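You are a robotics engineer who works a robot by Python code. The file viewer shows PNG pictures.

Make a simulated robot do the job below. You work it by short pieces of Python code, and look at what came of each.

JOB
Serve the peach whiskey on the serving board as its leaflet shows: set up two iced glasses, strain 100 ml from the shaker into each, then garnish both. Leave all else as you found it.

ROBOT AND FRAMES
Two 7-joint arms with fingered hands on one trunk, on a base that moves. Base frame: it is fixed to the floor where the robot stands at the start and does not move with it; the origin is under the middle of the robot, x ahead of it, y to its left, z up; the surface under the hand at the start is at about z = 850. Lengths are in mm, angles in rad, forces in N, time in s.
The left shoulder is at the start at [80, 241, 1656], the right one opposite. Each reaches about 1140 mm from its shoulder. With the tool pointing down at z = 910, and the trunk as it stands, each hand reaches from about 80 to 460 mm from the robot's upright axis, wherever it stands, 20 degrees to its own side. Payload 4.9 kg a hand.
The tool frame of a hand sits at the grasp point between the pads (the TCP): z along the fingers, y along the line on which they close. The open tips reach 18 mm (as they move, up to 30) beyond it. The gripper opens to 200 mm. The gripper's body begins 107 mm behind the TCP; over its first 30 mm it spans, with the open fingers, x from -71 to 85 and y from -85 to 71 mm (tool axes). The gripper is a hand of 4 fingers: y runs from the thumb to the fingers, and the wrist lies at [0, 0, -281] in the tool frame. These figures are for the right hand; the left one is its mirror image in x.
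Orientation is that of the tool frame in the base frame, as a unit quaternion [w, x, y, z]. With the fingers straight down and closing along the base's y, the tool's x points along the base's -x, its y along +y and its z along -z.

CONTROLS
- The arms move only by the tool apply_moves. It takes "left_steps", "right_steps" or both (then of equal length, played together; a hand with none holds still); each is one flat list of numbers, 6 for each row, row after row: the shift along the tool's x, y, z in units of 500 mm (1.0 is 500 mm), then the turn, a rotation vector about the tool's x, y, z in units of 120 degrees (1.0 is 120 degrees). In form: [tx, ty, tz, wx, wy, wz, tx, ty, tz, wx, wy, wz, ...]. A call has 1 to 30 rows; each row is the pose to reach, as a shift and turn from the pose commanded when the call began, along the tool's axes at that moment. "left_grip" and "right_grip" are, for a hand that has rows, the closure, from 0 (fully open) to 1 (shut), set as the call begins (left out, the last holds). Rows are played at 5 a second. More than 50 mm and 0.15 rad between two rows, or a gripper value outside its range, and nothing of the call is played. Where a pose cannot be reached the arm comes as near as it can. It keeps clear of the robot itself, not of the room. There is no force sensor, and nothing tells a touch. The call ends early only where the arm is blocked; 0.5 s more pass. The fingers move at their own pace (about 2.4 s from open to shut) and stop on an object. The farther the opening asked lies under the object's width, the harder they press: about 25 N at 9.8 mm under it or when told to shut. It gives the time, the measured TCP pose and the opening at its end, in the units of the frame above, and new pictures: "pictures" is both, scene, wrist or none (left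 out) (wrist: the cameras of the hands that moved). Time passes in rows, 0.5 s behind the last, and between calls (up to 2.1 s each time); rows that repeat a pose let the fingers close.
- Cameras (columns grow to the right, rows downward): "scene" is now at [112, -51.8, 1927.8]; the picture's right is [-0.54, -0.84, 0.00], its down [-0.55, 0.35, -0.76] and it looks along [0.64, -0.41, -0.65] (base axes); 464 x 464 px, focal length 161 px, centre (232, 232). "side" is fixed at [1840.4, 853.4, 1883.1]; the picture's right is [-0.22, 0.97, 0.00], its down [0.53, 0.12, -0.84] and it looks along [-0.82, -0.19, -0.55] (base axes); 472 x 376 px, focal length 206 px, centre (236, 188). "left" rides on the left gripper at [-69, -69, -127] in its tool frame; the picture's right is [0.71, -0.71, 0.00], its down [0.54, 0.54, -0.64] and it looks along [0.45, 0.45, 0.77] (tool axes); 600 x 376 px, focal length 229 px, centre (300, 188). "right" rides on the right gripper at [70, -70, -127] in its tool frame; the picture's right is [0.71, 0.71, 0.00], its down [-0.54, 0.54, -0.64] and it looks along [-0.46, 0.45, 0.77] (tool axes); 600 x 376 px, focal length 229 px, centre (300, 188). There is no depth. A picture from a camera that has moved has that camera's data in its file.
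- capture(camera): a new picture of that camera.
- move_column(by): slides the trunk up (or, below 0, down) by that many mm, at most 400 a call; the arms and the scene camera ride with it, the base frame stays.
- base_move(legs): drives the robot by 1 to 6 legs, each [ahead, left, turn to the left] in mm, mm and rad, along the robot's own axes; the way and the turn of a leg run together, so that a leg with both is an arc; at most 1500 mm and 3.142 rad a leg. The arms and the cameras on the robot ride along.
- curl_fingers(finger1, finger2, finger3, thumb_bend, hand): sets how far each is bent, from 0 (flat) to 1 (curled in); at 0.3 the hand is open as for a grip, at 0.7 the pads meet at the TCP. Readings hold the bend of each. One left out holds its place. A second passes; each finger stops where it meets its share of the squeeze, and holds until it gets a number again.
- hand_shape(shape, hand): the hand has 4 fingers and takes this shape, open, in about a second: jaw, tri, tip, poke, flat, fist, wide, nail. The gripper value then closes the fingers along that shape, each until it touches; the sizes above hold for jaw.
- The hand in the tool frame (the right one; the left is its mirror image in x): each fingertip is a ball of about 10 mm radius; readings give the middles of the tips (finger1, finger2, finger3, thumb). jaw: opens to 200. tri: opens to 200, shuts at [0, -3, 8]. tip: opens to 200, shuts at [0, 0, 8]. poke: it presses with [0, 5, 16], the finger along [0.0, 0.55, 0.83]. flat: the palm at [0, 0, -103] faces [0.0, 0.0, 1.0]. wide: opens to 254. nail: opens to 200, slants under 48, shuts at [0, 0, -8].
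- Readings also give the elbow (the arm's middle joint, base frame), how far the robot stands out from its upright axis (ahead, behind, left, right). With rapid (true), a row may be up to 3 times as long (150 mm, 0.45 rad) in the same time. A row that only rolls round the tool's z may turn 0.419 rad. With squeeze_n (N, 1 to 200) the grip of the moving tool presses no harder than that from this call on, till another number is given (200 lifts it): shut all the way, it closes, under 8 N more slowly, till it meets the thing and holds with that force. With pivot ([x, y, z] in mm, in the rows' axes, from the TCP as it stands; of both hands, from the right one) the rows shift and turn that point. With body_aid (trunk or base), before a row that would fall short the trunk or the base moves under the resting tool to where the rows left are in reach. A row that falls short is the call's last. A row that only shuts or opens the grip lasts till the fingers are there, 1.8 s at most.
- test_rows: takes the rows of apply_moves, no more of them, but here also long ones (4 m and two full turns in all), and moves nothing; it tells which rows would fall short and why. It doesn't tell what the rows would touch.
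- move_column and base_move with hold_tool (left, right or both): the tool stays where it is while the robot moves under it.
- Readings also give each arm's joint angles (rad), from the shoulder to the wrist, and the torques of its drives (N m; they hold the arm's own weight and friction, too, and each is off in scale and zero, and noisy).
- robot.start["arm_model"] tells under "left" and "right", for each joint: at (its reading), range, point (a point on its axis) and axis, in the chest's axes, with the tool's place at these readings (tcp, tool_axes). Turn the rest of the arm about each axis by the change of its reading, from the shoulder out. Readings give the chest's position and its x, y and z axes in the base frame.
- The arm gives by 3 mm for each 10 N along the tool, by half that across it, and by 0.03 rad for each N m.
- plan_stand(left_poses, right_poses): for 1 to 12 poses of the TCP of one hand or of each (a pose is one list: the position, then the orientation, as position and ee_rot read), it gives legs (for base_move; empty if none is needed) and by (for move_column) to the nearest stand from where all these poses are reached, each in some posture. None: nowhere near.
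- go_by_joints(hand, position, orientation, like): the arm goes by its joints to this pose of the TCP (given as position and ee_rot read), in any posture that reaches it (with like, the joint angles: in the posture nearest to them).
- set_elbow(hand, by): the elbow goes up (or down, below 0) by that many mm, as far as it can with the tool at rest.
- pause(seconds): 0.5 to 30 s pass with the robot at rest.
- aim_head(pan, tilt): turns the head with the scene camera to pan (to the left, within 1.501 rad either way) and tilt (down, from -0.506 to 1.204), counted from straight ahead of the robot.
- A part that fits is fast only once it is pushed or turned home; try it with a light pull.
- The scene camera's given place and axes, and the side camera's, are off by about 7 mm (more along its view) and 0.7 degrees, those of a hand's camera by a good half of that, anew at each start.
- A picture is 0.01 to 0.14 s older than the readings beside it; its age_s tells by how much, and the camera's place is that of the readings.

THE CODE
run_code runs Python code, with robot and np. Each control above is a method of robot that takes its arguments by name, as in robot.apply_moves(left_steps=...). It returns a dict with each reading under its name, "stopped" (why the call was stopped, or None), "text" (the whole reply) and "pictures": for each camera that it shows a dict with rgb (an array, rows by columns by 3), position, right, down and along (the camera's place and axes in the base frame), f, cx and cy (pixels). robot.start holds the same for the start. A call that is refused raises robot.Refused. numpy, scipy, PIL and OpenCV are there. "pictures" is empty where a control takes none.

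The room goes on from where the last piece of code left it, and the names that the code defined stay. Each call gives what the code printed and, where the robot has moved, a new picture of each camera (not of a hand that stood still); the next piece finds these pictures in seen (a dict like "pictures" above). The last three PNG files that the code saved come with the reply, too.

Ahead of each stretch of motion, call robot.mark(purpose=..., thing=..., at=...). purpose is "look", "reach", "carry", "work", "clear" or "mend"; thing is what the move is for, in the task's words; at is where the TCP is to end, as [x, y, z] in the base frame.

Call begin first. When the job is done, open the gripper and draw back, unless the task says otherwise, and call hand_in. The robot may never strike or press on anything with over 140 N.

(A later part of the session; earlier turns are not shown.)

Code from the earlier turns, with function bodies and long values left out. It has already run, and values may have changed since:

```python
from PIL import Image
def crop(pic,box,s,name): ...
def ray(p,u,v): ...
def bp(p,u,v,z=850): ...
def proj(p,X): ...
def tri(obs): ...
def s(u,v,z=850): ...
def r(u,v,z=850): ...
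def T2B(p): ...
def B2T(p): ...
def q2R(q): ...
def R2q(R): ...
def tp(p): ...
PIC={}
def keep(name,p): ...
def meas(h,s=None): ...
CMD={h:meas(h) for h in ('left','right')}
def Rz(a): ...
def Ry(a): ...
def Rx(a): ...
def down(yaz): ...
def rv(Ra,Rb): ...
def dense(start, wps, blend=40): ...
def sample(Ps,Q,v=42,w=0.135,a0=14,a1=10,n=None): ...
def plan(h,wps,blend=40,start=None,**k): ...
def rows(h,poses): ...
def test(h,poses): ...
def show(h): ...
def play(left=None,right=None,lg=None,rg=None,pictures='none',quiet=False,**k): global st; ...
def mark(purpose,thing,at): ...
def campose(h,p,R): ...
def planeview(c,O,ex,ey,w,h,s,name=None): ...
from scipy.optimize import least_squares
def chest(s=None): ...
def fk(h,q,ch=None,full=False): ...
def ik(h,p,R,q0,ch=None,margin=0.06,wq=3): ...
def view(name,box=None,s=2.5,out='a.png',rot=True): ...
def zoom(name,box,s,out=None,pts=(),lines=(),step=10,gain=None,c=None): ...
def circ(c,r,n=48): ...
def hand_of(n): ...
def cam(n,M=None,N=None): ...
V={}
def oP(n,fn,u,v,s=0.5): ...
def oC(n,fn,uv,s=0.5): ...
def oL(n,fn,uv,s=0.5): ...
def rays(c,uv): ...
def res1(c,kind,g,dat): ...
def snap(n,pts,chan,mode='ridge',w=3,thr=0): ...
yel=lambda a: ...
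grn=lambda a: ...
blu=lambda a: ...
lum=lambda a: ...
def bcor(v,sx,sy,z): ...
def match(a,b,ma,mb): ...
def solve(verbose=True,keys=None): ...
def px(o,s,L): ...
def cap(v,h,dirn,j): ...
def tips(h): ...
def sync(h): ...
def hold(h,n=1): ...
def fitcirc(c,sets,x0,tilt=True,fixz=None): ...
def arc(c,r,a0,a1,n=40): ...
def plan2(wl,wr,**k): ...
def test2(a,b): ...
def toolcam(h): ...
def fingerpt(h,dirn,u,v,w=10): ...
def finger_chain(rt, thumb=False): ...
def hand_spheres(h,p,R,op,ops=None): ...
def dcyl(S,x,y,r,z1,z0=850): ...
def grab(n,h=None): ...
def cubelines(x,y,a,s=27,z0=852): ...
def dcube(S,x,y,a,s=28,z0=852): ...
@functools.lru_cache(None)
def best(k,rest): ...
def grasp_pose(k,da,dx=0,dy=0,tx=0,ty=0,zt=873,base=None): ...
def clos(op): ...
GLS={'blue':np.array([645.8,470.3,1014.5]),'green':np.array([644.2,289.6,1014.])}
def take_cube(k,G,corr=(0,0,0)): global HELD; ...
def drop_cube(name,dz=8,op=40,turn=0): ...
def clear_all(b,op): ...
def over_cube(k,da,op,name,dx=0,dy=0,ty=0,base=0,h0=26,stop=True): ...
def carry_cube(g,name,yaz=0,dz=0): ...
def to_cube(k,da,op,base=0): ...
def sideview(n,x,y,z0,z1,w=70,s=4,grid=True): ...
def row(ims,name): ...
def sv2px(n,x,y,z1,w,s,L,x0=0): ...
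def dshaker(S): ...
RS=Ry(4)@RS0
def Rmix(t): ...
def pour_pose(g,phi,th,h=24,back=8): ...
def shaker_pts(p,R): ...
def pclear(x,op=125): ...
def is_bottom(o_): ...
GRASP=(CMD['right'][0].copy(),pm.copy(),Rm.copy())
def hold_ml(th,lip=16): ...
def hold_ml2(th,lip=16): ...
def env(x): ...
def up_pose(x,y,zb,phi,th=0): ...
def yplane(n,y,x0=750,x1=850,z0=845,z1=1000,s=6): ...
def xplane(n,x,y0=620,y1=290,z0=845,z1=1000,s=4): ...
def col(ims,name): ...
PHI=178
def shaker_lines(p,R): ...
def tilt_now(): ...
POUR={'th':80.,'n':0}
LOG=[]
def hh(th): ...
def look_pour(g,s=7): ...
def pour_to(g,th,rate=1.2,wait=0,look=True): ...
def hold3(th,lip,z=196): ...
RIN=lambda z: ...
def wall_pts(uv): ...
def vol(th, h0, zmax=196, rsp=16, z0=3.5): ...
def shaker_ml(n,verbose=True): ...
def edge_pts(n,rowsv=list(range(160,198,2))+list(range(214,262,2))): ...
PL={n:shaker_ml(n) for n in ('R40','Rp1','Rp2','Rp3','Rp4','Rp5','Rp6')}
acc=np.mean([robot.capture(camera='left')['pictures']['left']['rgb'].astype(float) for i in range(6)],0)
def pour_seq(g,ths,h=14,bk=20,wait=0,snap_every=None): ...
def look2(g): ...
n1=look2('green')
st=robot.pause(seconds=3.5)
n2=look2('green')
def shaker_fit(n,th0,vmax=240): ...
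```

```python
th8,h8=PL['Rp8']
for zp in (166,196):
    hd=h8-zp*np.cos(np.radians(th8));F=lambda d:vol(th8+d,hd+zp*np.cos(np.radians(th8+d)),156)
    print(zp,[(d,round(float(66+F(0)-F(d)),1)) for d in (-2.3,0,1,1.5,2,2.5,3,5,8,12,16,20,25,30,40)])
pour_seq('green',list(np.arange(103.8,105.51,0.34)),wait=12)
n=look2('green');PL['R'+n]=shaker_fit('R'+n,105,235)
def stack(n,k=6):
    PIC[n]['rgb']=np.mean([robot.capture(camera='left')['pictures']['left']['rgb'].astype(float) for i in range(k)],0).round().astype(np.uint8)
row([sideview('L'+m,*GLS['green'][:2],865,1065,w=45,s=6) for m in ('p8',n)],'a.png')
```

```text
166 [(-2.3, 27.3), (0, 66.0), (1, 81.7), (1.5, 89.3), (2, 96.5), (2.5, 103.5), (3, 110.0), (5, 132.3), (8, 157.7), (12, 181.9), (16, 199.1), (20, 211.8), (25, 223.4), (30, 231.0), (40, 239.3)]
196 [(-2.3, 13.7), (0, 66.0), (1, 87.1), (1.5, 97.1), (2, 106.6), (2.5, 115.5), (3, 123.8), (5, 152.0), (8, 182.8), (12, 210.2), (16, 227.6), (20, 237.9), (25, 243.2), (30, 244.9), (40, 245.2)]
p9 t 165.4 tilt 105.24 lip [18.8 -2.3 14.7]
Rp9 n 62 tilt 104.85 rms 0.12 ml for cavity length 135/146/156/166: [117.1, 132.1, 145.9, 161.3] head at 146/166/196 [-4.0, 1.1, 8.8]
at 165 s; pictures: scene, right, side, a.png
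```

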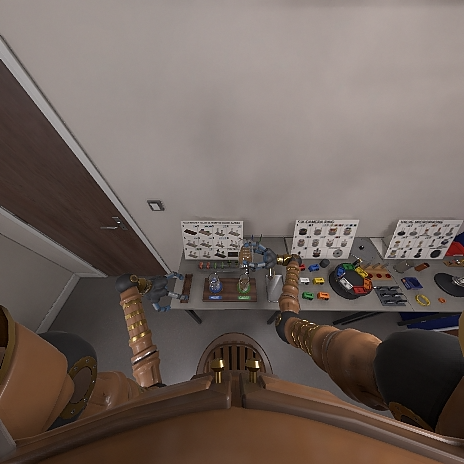

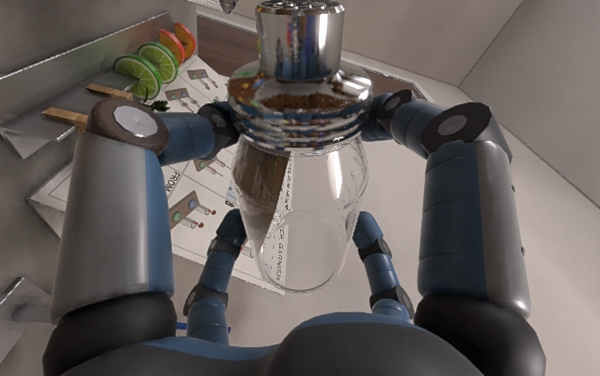

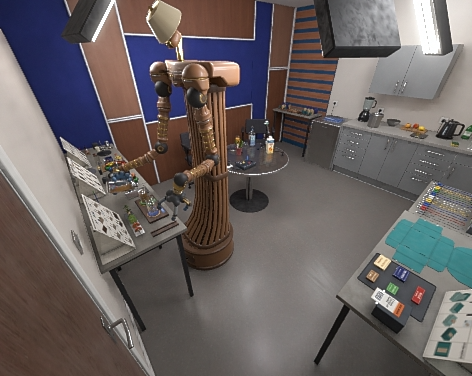

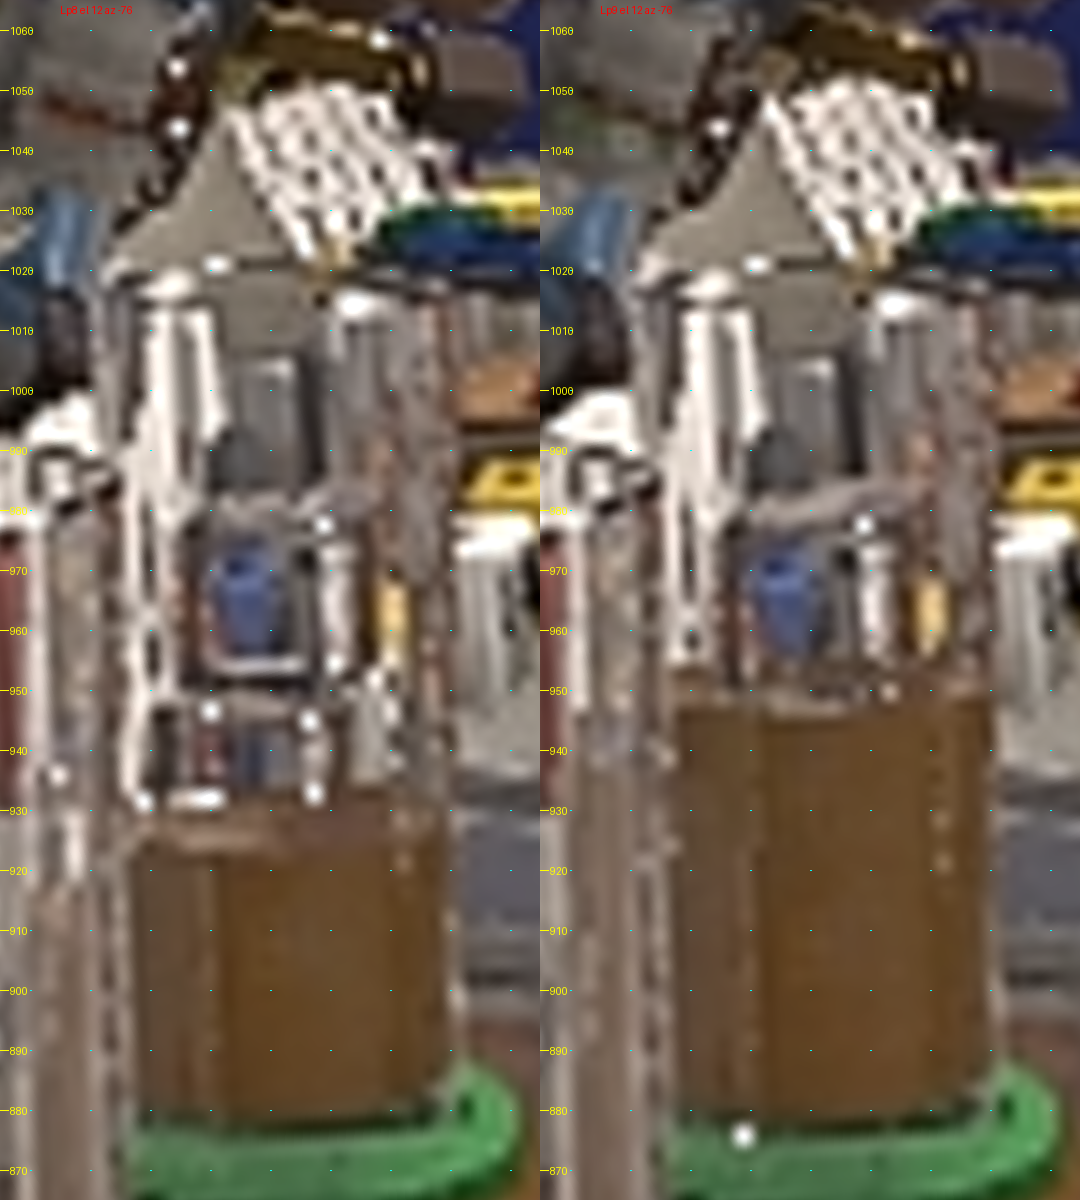

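```python
b=plan('right',[pour_pose('green',PHI,98,24,21),(lambda x:(x[0]+[0,50,0],x[1]))(pour_pose('green',PHI,96,36,24)),(lambda x:(x[0]+[0,-35,0],x[1]))(pour_pose('blue',PHI,96,34,24)),pour_pose('blue',PHI,101,15,20)],blend=22,v=20,w=0.05,a0=4,a1=3)
print(len(b),np.min([env(x) for x in b],0),env(pour_pose('blue',PHI,122,14,20)))
o=test('right',b[::2]+[pour_pose('blue',PHI,t,14,20) for t in (104,110,116,122,126)])
if 'short' not in o['text']:
    mark('carry','shaker',b[-1][0])
    play(right=b,pictures='wrist');n=look2('blue')
    zoom('L'+n,(260,150,400,330),6,'a.png',c=cam('L'+n),lines=[circ(GLS['blue'],29.6)]+shaker_lines(*meas('right'))[-1:])
```

```text
17 [14 15 30 78 92] [15, 14, 61, 164, 135]
every row is in reach
right fingertips at the last pose, as now bent (base frame): [[828.0, -38.0, 1110.0], [875.0, -85.0, 1172.0], [920.0, -123.0, 1088.0], [864.0, -70.0, 1045.0]]
right at [ 760.1  460.8 1064.8] err [0.2 0.9 0.1] rot err(deg) [-0.1  0.2  0.1] open 104.8 jaw q [-0.89, 0.22, 0.99, 1.14, -1.74, 1.5, 1.85] elbow [ 342.4  181.4 1223.8] t 169.3
p10 t 169.3 tilt 100.82 lip [20.  -0.  15.3]
at 169 s; pictures: scene, right, side, a.png
```

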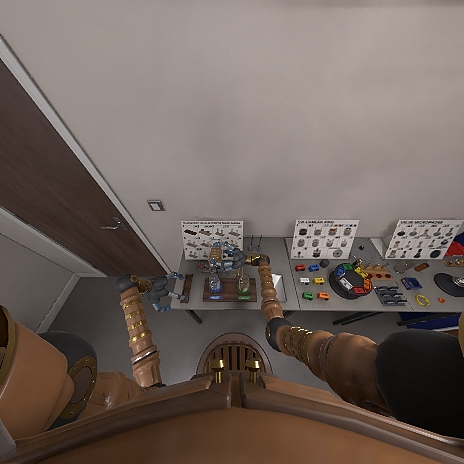

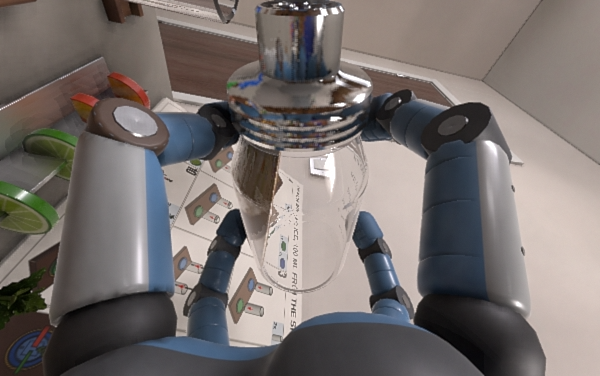

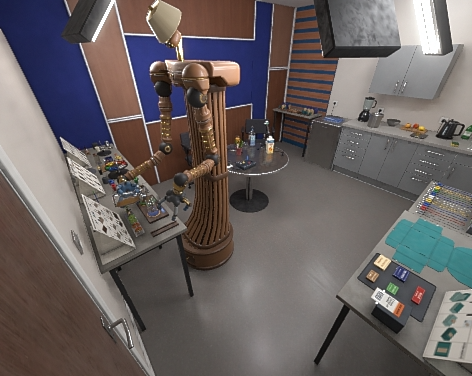

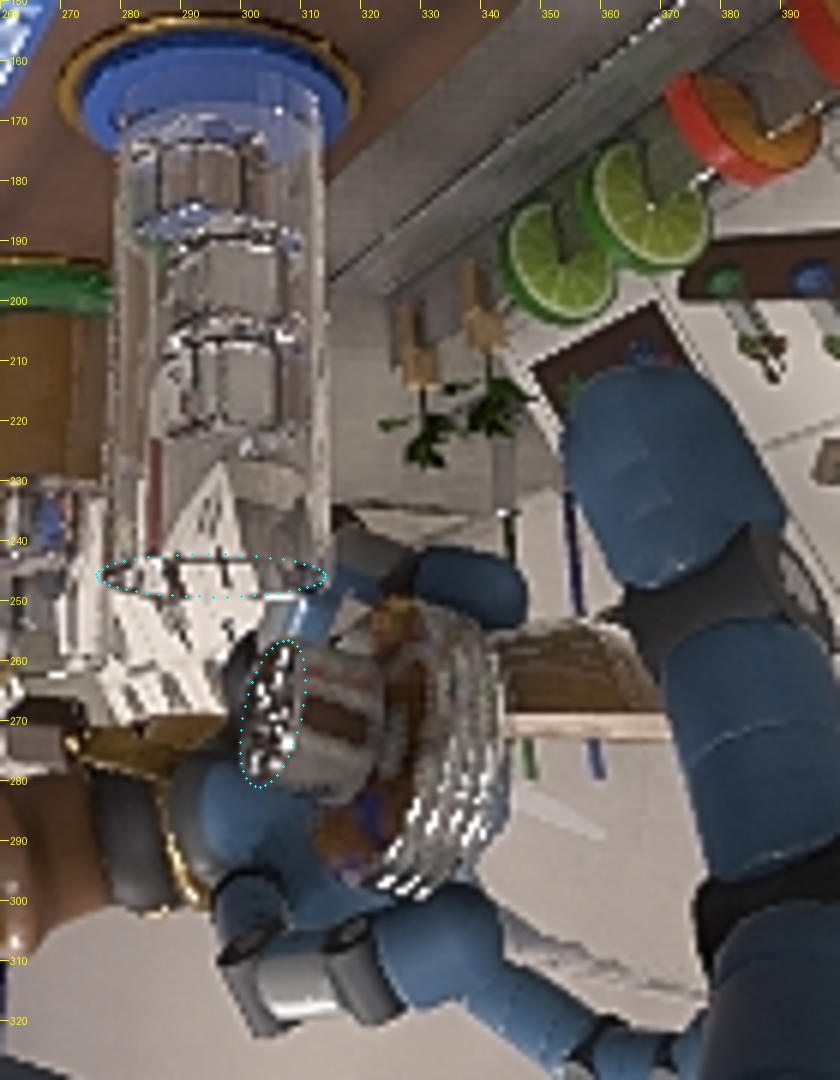

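```python
hd=h8-166*np.cos(np.radians(th8));F=lambda d:vol(th8+d,hd+166*np.cos(np.radians(th8+d)),156)
ds=np.linspace(2,22,81);Vs=np.array([F(2)-F(d) for d in ds])
ths=[102.3,103.6,104.6,105.2]+list(103.5+np.interp(np.linspace(0,F(2)-F(12),25)[1:],Vs,ds))
pour_seq('blue',ths);n1=look2('blue')
st=robot.pause(seconds=2.0);n=look2('blue')
row([sideview('L'+m,*GLS['blue'][:2],865,1065,w=45,s=6) for m in (n1,n)],'a.png')
```

```text
p11 t 175.4 tilt 115.53 lip [19.2 -0.  13.2]
p12 t 178.1 tilt 115.53 lip [19.2 -0.1 13.1]
at 178 s; pictures: scene, right, side, a.png
```

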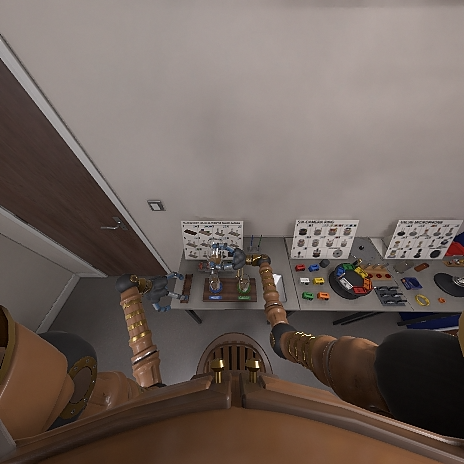

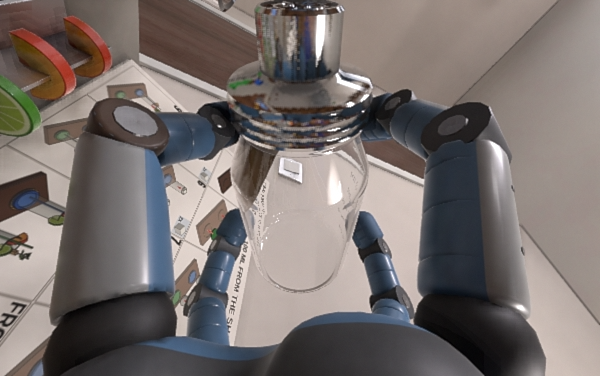

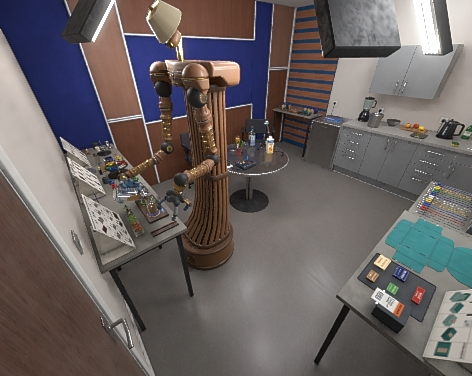

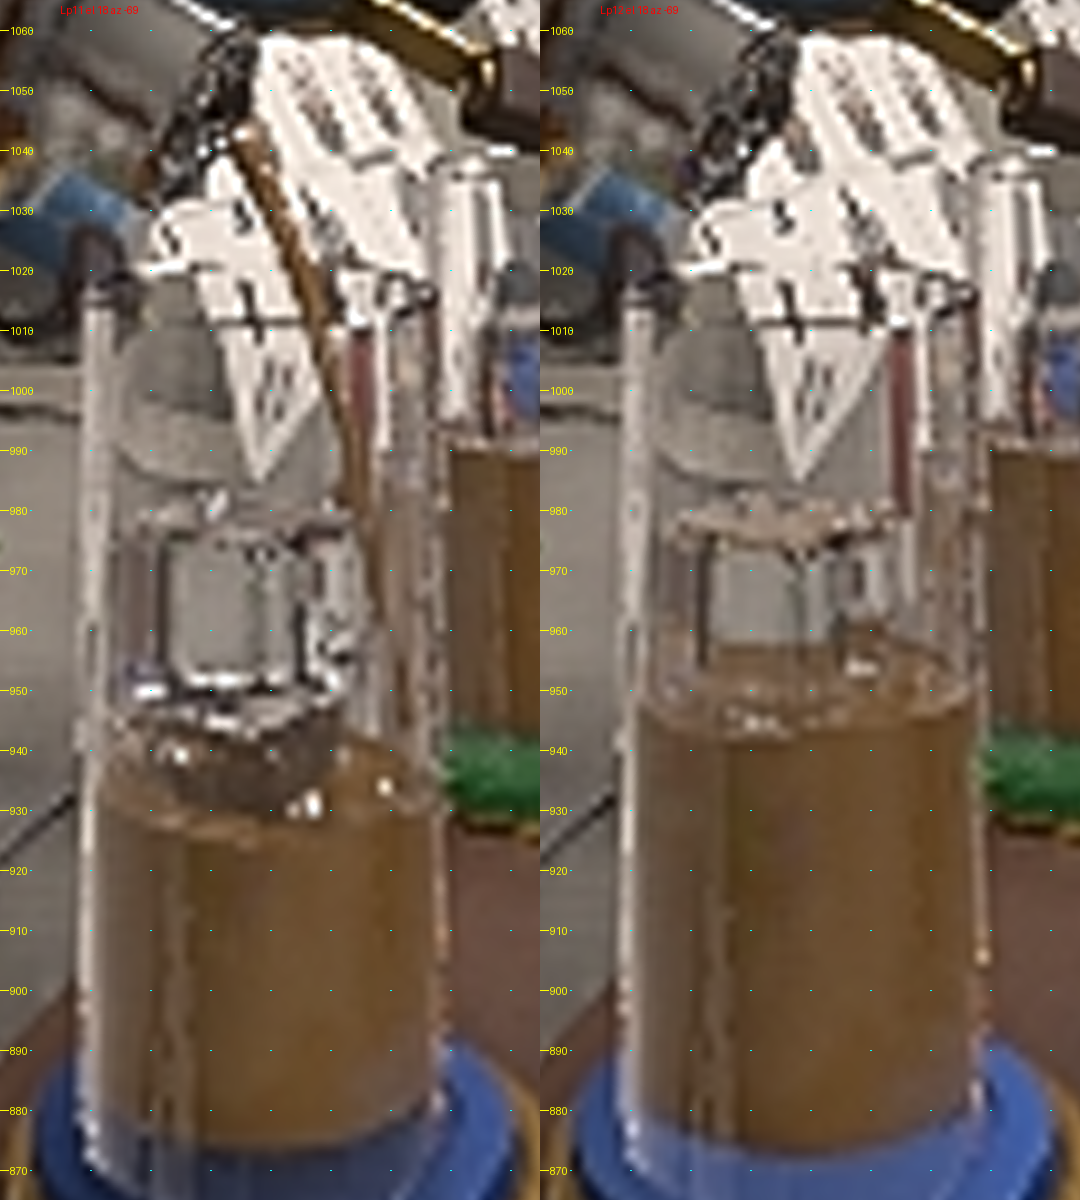

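```python
pg0,pm0,Rm0=GRASP;R0=RS
sh=lambda x,d:(x[0]+d,x[1])
w=[pour_pose('blue',PHI,104,22,20),sh(pour_pose('blue',PHI,88,62,30),[0,-40,0]),sh(pour_pose('green',PHI-4,72,85,40),[0,40,0]),sh(pour_pose('green',PHI-30,42,105,60),[0,-20,0]),(np.array([800,145,1045.]),Rz(20)@Rx(-10)@R0),(pg0+[0,0,55],R0),(pg0+[0,0,14],R0)]
b=plan('right',w,blend=35,v=32,w=0.13,a0=6,a1=5);print(len(b),[env(x) for x in b[::2]]);o=test('right',b)
```

```text
28 [[16, 15, 52, 157, 120], [21, 20, 46, 151, 110], [38, 40, 41, 130, 95], [34, 77, 31, 113, 86], [24, 121, 28, 76, 82], [31, 155, 38, 61, 83], [46, 188, 63, 64, 175], [64, 215, 92, 75, 999], [75, 231, 102, 75, 999], [91, 243, 107, 77, 999], [99, 255, 109, 78, 999], [80, 258, 103, 71, 999], [67, 245, 99, 64, 999], [66, 244, 99, 64, 999]]
every row is in reach
right fingertips at the last pose, as now bent (base frame): [[716.0, -432.0, 1000.0], [704.0, -438.0, 910.0], [766.0, -357.0, 912.0], [764.0, -368.0, 999.0]]
at 178 s; pictures: scene, side
```

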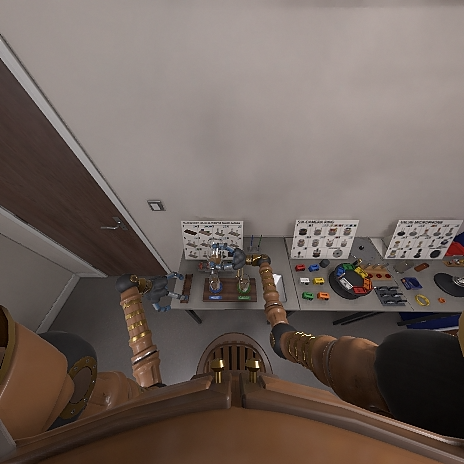

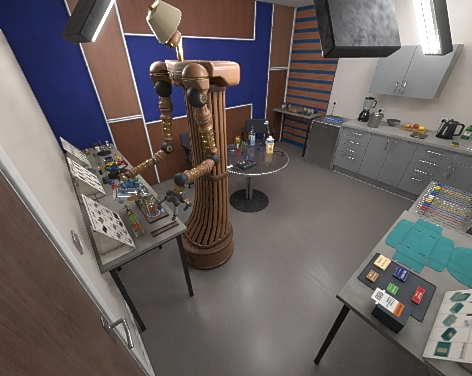

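```python
mark('carry','shaker',pg0)
play(right=b,pictures='wrist');grab('R41');print(tips('right'))
row([zoom(n,(180,0,420,310),3.5) for n in ('R39','R41')],'a.png')
```

```text
right at [820.3 133.  958.7] err [-0.6 -0.5 -0.9] rot err(deg) [-0.3 -0.2 -0.2] open 104.3 jaw q [0.09, -0.2, -0.11, 1.28, 0.08, 0.43, 2.26] elbow [ 194.2  120.5 1211.2] t 184.3
right tips tool [[55.5, 0.3, 8.1], [0.8, 72.3, 7.6], [-70.1, -2.0, 8.2], [-0.2, -55.3, 7.3]] bend [0.52, 0.45, 0.46, 0.51]
[[830.9  93.7 997.3]
 [824.4  81.1 908. ]
 [825.5 183.8 909.9]
 [830.3 172.4 996.9]]
at 184 s; pictures: scene, right, side, a.png
```

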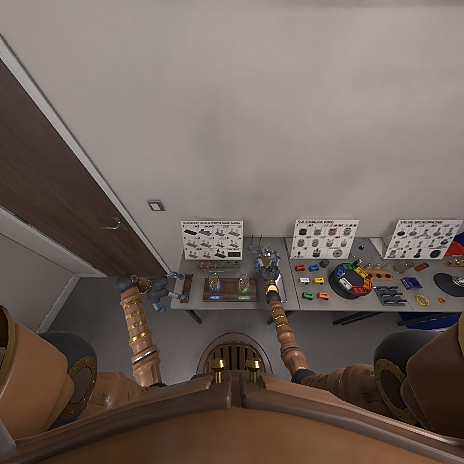

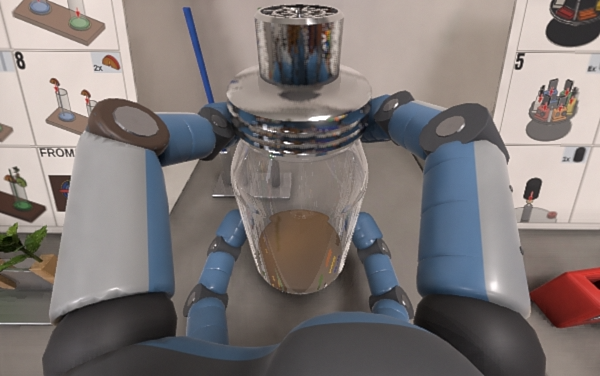

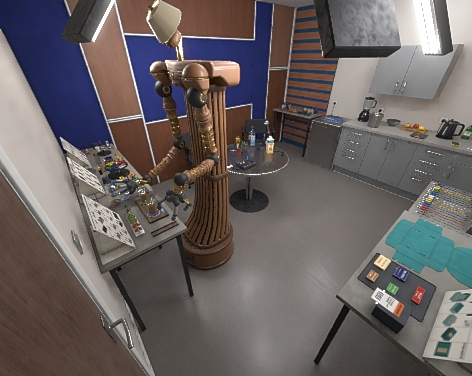

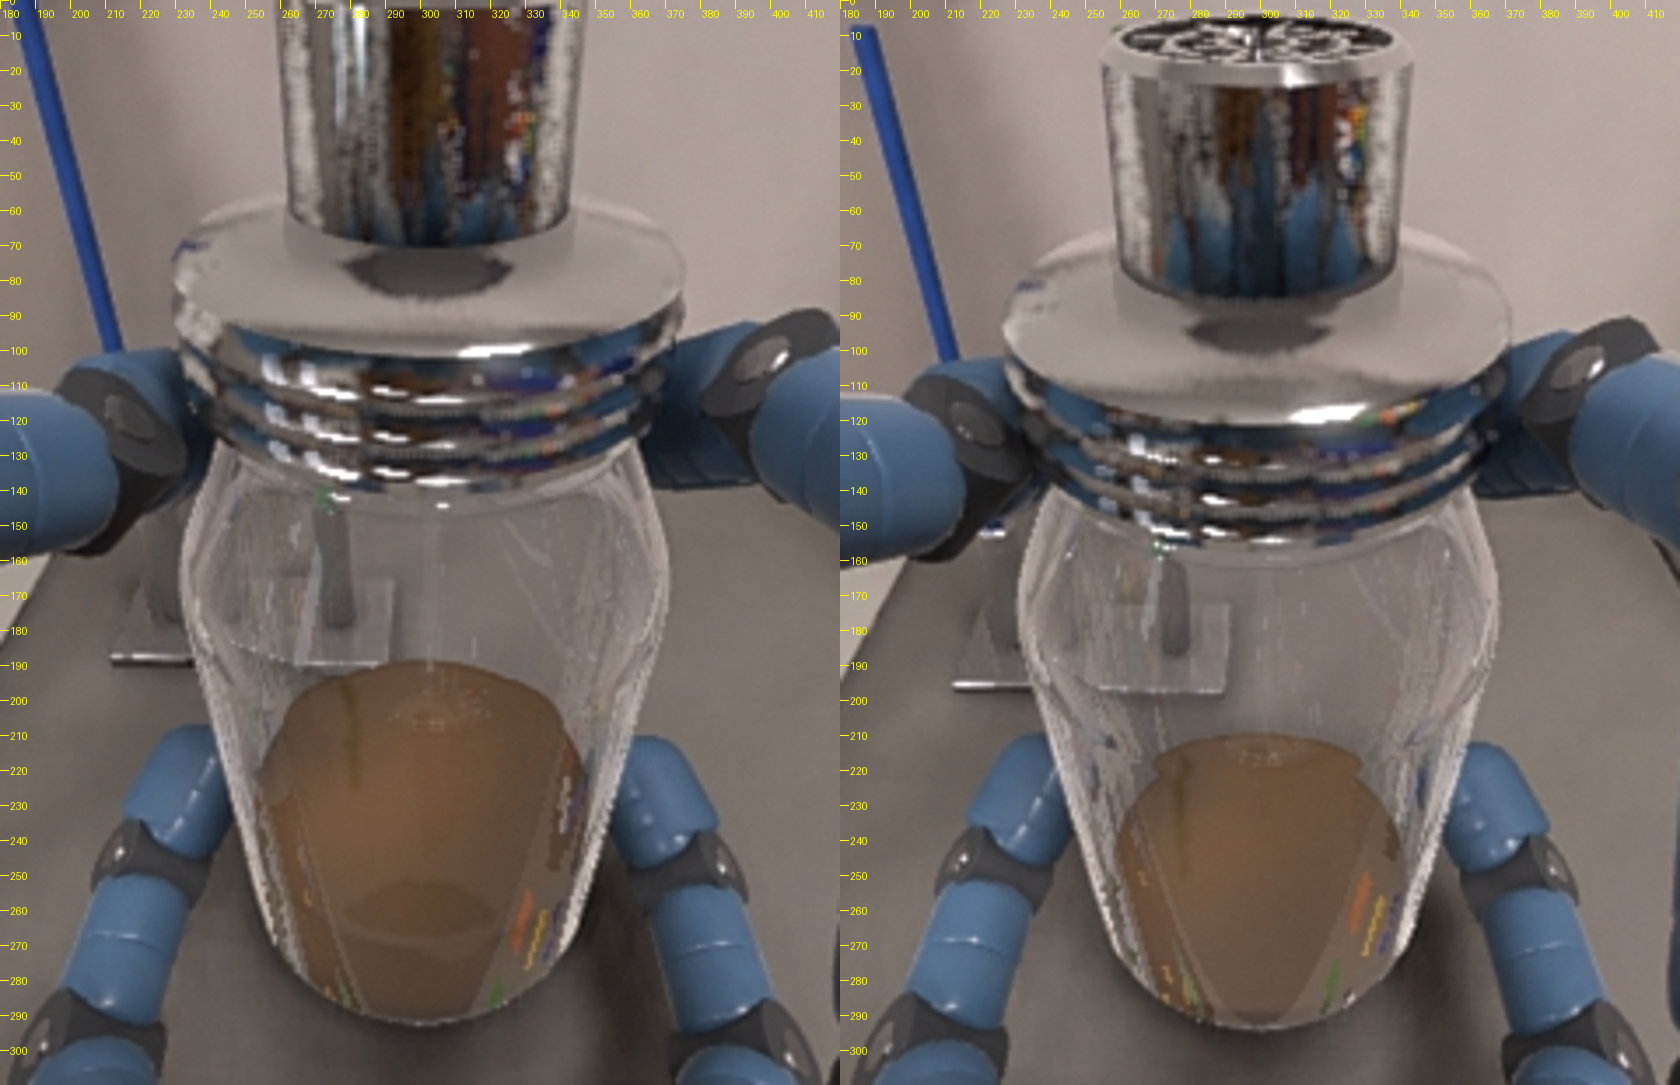

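```python
p0,R0=CMD['right']
mark('carry','shaker',p0-[0,0,5])
play(right=plan('right',[(p0-[0,0,5],R0)],a0=2,a1=1.5),pictures='wrist');grab('R42')
row([zoom(n,(180,0,420,310),3.5) for n in ('R41','R42')],'a.png')
print(PIC['R41']['st']['right_joint torques'],st['right_joint torques'])
```

```text
right at [820.6 134.  955.1] err [-0.3  0.5  0.5] rot err(deg) [-0.3 -0.2 -0.2] open 104.3 jaw q [0.09, -0.19, -0.11, 1.26, 0.08, 0.44, 2.26] elbow [ 195.3  116.1 1211.6] t 185.4
[0.01, 10.78, 0.18, 17.51, -0.15, 3.6, 0.01] [-0.42, 10.99, 0.0, 17.72, -0.09, 3.55, -0.04]
at 185 s; pictures: scene, right, side, a.png
```

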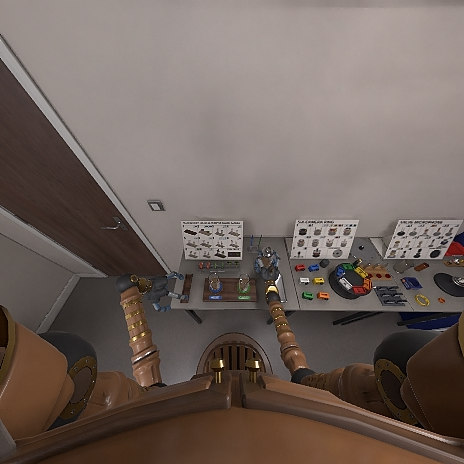

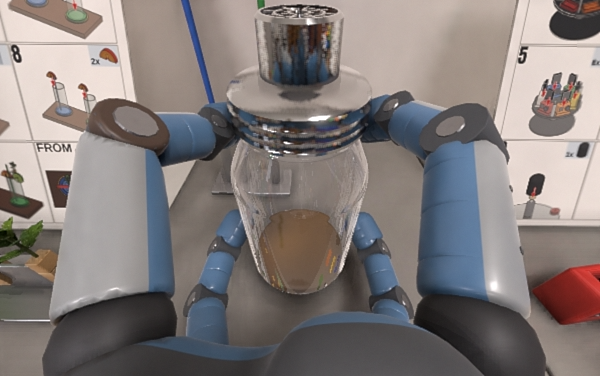

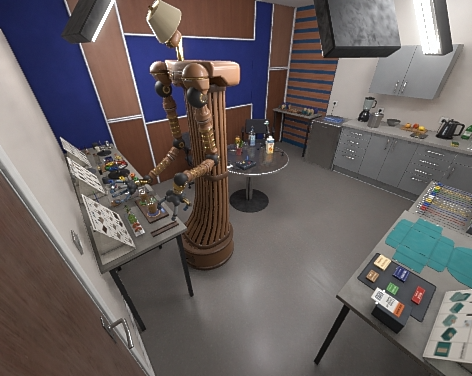

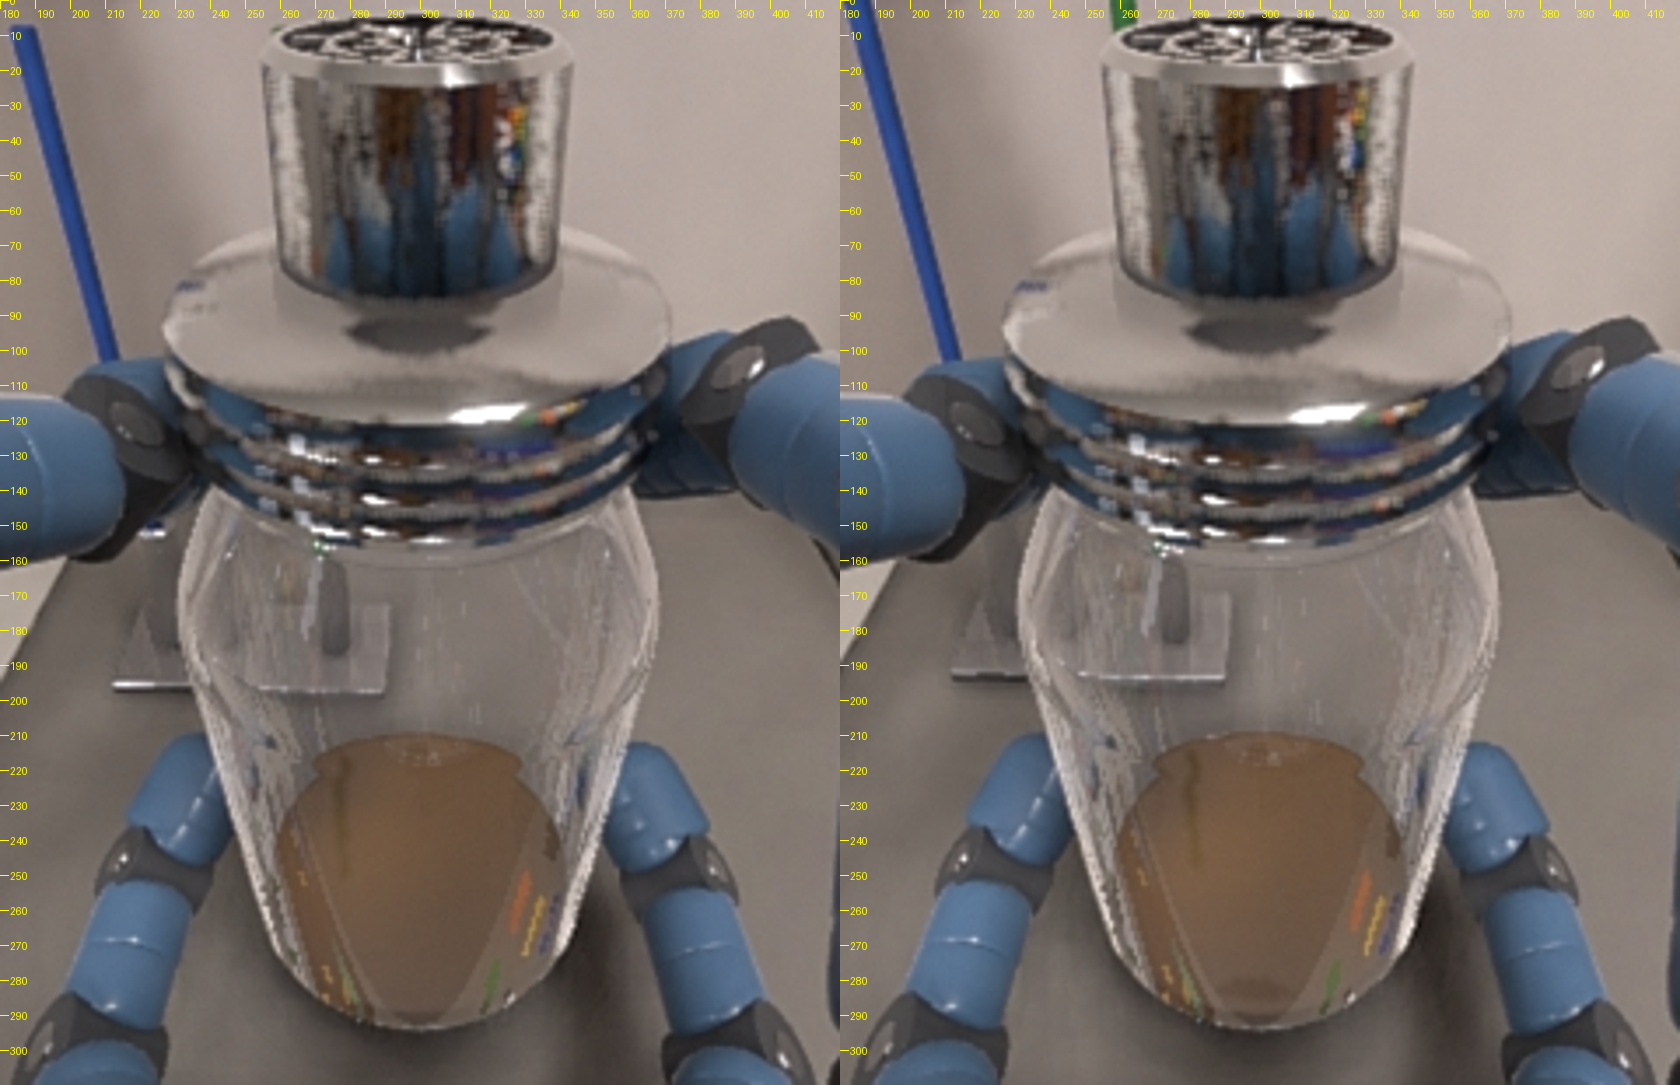

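```python
for i in range(4):
    p0,R0=CMD['right'];play(right=[(p0-[0,0,2.5],R0)]);tq=st['right_joint torques'][5];print(tq)
    if tq<3.0: break
```

```text
right at [820.8 132.5 952.4] err [-0.1 -0.9  0.3] rot err(deg) [-0.3 -0.2 -0.2] open 104.3 jaw q [0.09, -0.19, -0.11, 1.25, 0.08, 0.45, 2.26] elbow [ 200.5  116.9 1211. ] t 186.1
3.1
right at [822.  132.5 952.7] err [ 1.1 -1.   3.1] rot err(deg) [-0.3  0.1 -0.1] open 103.9 jaw q [0.09, -0.19, -0.11, 1.25, 0.08, 0.44, 2.26] elbow [ 198.2  119.8 1209.2] t 186.8
1.17
at 187 s; pictures: scene, side
```

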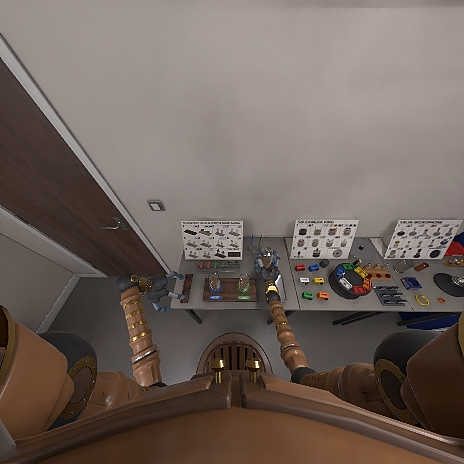

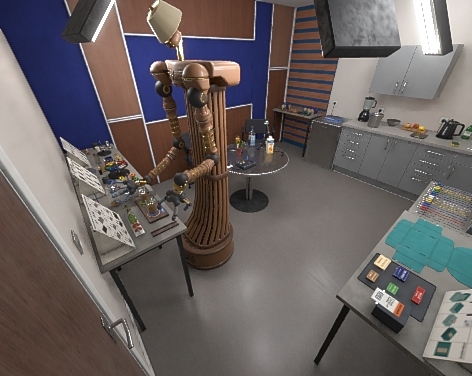

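```python
def straw_xy(k,z):
    t=(z-V['tz'])/(V['s%sz'%k]-V['tz']);return np.array([V['t%sx'%k]+t*(V['s%sx'%k]-V['t%sx'%k]),V['t%sy'%k]+t*(V['s%sy'%k]-V['t%sy'%k]),z])
ZG=1005;pgs=straw_xy('g',ZG)+[0,0,8];pbs=straw_xy('b',ZG)+[0,0,8];print(pgs,pbs)
p0,R0=CMD['right']
def Rm2(t): return Ry(-86*(1-t))@down(-135*(1-t)+0*t)
RSg=down(0-45+90)  # camera on the robot's side
def Rmix2(t,yaz): return Ry(-86*(1-t))@down(-135+(yaz+135)*t)
for yaz in (45,-45):
    w=[(p0+[-85,0,12],R0),(np.array([730,120,1060.]),Rmix2(0.3,yaz)),(np.array([830,140,1125.]),Rmix2(0.7,yaz)),(pgs+[0,0,95],down(yaz)),(pgs+[0,0,58],down(yaz))]
    b=plan('right',w,blend=45,w=0.147,a0=10,a1=8)
    print(yaz,len(b),[np.round([dshaker(S),dcyl(S,*GLS['green'][:2],29.6,1015),min(dcyl(S,935,y,3.5,1046) for y in (166,225))]).astype(int).tolist() for S in [hand_spheres('right',*x,158 if i<8 else 40) for i,x in enumerate(b)]])
    test('right',b[::2]+[b[-1],(pgs,down(yaz)),(pgs+[0,0,170],down(yaz)),(np.array([780,230,1185]),down(yaz)),(np.array([625,290,1185]),down(yaz)),(np.array([625,290,1045]),down(yaz)),(np.array([780,260,1120]),down(yaz)),(pbs,down(0)),(pbs+[0,0,170],down(0)),(np.array([780,350,1185]),down(0)),(np.array([625,470,1185]),down(0)),(np.array([625,470,1045]),down(0))])
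```

```text
[ 935.8  166.  1013. ] [ 935.6  225.2 1013. ]
45 30 [[8, 64, 101], [14, 62, 120], [30, 62, 147], [50, 58, 173], [52, 57, 174], [54, 58, 175], [56, 59, 171], [61, 61, 168], [48, 80, 176], [53, 84, 176], [52, 89, 170], [48, 94, 161], [45, 101, 151], [43, 109, 143], [39, 117, 135], [36, 127, 128], [37, 138, 122], [39, 150, 115], [42, 163, 109], [46, 176, 101], [47, 189, 89], [46, 203, 77], [46, 218, 66], [48, 226, 58], [55, 233, 53], [64, 239, 50], [69, 243, 45], [69, 243, 35], [62, 237, 25], [59, 234, 21]]
right hand would fall short: row 16, 17, 18, 19, 20, 21, 22, 23, 24, 25, 26, 27 (row 16: joint 1, 7 at its end (1 is at the shoulder); short by 3.0 mm and 2.164 rad; another posture of the arm reaches the last pose; with body_aid the robot looks for a place from which the rows are in reach)
right fingertips at the last pose, as now bent (base frame): [[816.0, 38.0, 1037.0], [839.0, -50.0, 1037.0], [737.0, -62.0, 1037.0], [737.0, 27.0, 1038.0]]
-45 21 [[8, 64, 101], [14, 62, 120], [31, 62, 148], [52, 61, 172], [57, 70, 171], [63, 80, 170], [70, 91, 172], [75, 100, 169], [47, 119, 158], [42, 131, 142], [36, 147, 128], [34, 162, 116], [40, 176, 106], [46, 189, 93], [47, 202, 75], [48, 216, 60], [57, 230, 52], [65, 240, 45], [65, 243, 36], [56, 237, 25], [53, 234, 21]]
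every row is in reach
right fingertips at the last pose, as now bent (base frame): [[816.0, 38.0, 1037.0], [839.0, -50.0, 1037.0], [737.0, -62.0, 1037.0], [737.0, 27.0, 1038.0]]
at 187 s; pictures: scene, side
```

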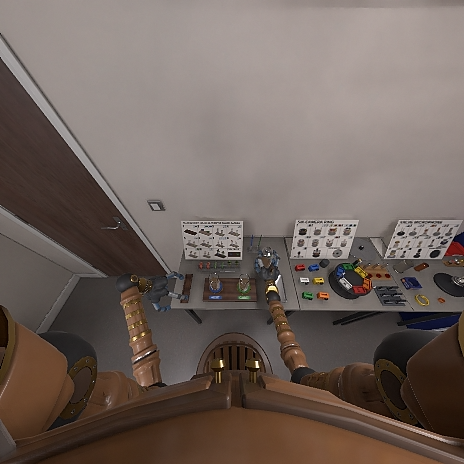

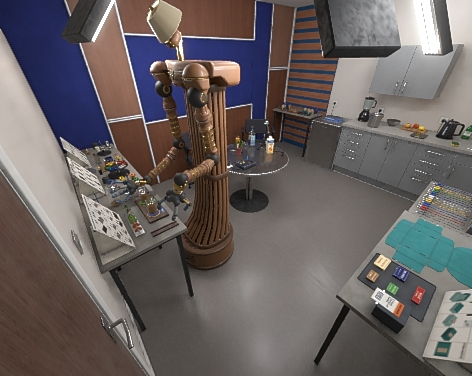

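```python
import inspect
print(CMD['right'],meas('right'))
print(len(b)); 
for p,R in b: print(np.round(p,0),np.round(R[:,2],2),np.round(R[:,1],2))
print(st['text'])
```

```text
(array([820.9, 133.5, 949.6]), array([[ 0. , -0. ,  1. ],
       [-0.7, -0.7, -0. ],
       [ 0.7, -0.7, -0.1]])) (array([822. , 132.5, 952.7]), array([[ 0. , -0.1,  1. ],
       [-0.7, -0.7, -0. ],
       [ 0.7, -0.7, -0.1]]))
21
[811. 133. 951.] [ 1.   0.  -0.1] [-0.1 -0.7 -0.7]
[792. 133. 954.] [ 1.   0.  -0.1] [-0.1 -0.7 -0.7]
[763. 133. 959.] [ 1.   0.  -0.1] [-0.1 -0.7 -0.7]
[736. 131. 978.] [ 1.   0.  -0.1] [-0.1 -0.8 -0.6]
[ 734.  128. 1000.] [ 1.   0.  -0.2] [-0.1 -0.8 -0.6]
[ 732.  125. 1022.] [ 0.9  0.  -0.3] [-0.1 -0.9 -0.5]
[ 731.  122. 1044.] [ 0.9  0.  -0.4] [-0.1 -0.9 -0.3]
[ 737.  122. 1062.] [ 0.8  0.  -0.5] [-0.1 -1.  -0.2]
[ 752.  124. 1074.] [ 0.8  0.  -0.6] [-0.1 -1.  -0.2]
[ 768.  128. 1085.] [ 0.7  0.1 -0.7] [-0.  -1.  -0.1]
[ 785.  131. 1096.] [ 0.7  0.1 -0.8] [ 0.1 -1.  -0. ]
[ 802.  134. 1107.] [ 0.6  0.  -0.8] [ 0.1 -1.   0.1]
[ 819.  138. 1117.] [ 0.5  0.  -0.9] [ 0.2 -1.   0.1]
[ 839.  142. 1122.] [ 0.4  0.  -0.9] [ 0.3 -0.9  0.1]
[ 862.  148. 1120.] [ 0.3  0.  -0.9] [ 0.4 -0.9  0.1]
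[ 885.  154. 1116.] [ 0.2  0.  -1. ] [ 0.5 -0.8  0.1]
[ 907.  159. 1113.] [ 0.1  0.  -1. ] [ 0.6 -0.8  0.1]
[ 924.  163. 1106.] [ 0.1  0.  -1. ] [ 0.7 -0.7  0. ]
[ 936.  166. 1092.] [ 0.  0. -1.] [ 0.7 -0.7  0. ]
[ 936.  166. 1078.] [ 0.  0. -1.] [ 0.7 -0.7  0. ]
[ 936.  166. 1071.] [ 0.  0. -1.] [ 0.7 -0.7  0. ]
time: 186.8
left_position: [864.1, 198.6, 1012.0]
left_ee_rot: [0.208, 0.844, -0.491, 0.056]
left_opening: 139.0
left_shape: jaw
left_bend: [0.42, 0.42, 0.42, 0.42]
left_fingertips: [[-80.3, -0.3, 7.9], [-0.2, 78.9, 7.5], [79.6, 0.1, 7.7], [-0.2, -79.2, 8.0]]
left_joint angles: [0.162, -0.262, 0.36, 2.042, 0.541, -1.817, -2.361]
left_joint torques: [0.96, 5.86, -0.67, 12.81, 0.55, -0.19, -0.03]
left_elbow: [486.7, 373.8, 1213.8]
right_position: [732.6, -395.7, 952.7]
right_ee_rot: [-0.042, 0.551, -0.482, 0.68]
right_opening: 103.9
right_shape: jaw
right_bend: [0.51, 0.45, 0.46, 0.51]
right_fingertips: [[57.2, -0.5, 7.9], [0.8, 72.3, 7.6], [-70.1, -2.0, 8.2], [0.0, -56.1, 6.6]]
right_joint angles: [0.087, -0.188, -0.112, 1.25, 0.082, 0.442, 2.258]
right_joint torques: [-0.39, 6.26, 0.42, 11.89, -0.21, 1.17, 0.07]
right_elbow: [230.2, -25.7, 1209.2]
right joints allow a turn about the tool's z of: [0.873, -5.934]
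trunk travel left (down, up): [-674.0, 166.0]
robot x, y, heading: [339.7, 182.0, -0.652]
stands out: [683.0, 300.0, 503.0, 325.0]
chest position: [342.4, 178.0, 1656.7]
chest axes: [[0.7985, -0.602, -0.0013], [0.602, 0.7985, -0.0005], [0.0013, -0.0004, 1.0]]
head pan, tilt: [0.0, 0.901]
at 187 s; pictures: none, as the robot has not moved
```

```python
o=robot.capture(camera='scene'); Image.fromarray(o['pictures']['scene']['rgb']).resize((928,928),Image.BICUBIC).save('/tmp/sc.png')
o=robot.capture(camera='left'); Image.fromarray(o['pictures']['left']['rgb']).rotate(180).resize((1200,752),Image.BICUBIC).save('/tmp/l.png')
o=robot.capture(camera='right'); Image.fromarray(o['pictures']['right']['rgb']).resize((1200,752),Image.BICUBIC).save('/tmp/r.png')
print(list(PIC.keys()))
```

```text
['scene0', 'right0', 'left0', 'side0', 'scene1', 'right1', 'left1', 'side1', 'L2', 'S2', 'L3', 'S3', 'Ltool', 'Rtool', 'L4', 'L5', 'L6', 'L7', 'L8', 'D8', 'L9', 'L10', 'L11', 'S11', 'L12', 'R12', 'D12', 'L13', 'R13', 'R14', 'L14', 'L15', 'R15', 'L16', 'R16', 'L17', 'R17', 'R18', 'L18', 'R19', 'L19', 'R20', 'L20', 'R21', 'R22', 'L22', 'R23', 'L23', 'R24', 'R25', 'L25', 'R26', 'L26', 'R27', 'R28', 'R29', 'L29', 'R30', 'R31', 'R32', 'L32', 'R33', 'R34', 'L34', 'R35', 'R36', 'L36', 'R37', 'R38', 'R39', 'R40', 'L40', 'Lp1', 'Rp1', 'Lp2', 'Rp2', 'Lp3', 'Rp3', 'Lp4', 'Rp4', 'Lp5', 'Rp5', 'Lq1', 'Lp6', 'Rp6', 'Rq2', 'Rq3', 'Lq2', 'Lp7', 'Rp7', 'Lp8', 'Rp8', 'Lp9', 'Rp9', 'Lp10', 'Rp10', 'Lp11', 'Rp11', 'Lp12', 'Rp12', 'R41', 'R42']
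at 187 s; pictures: sc.png, l.png, r.png
```

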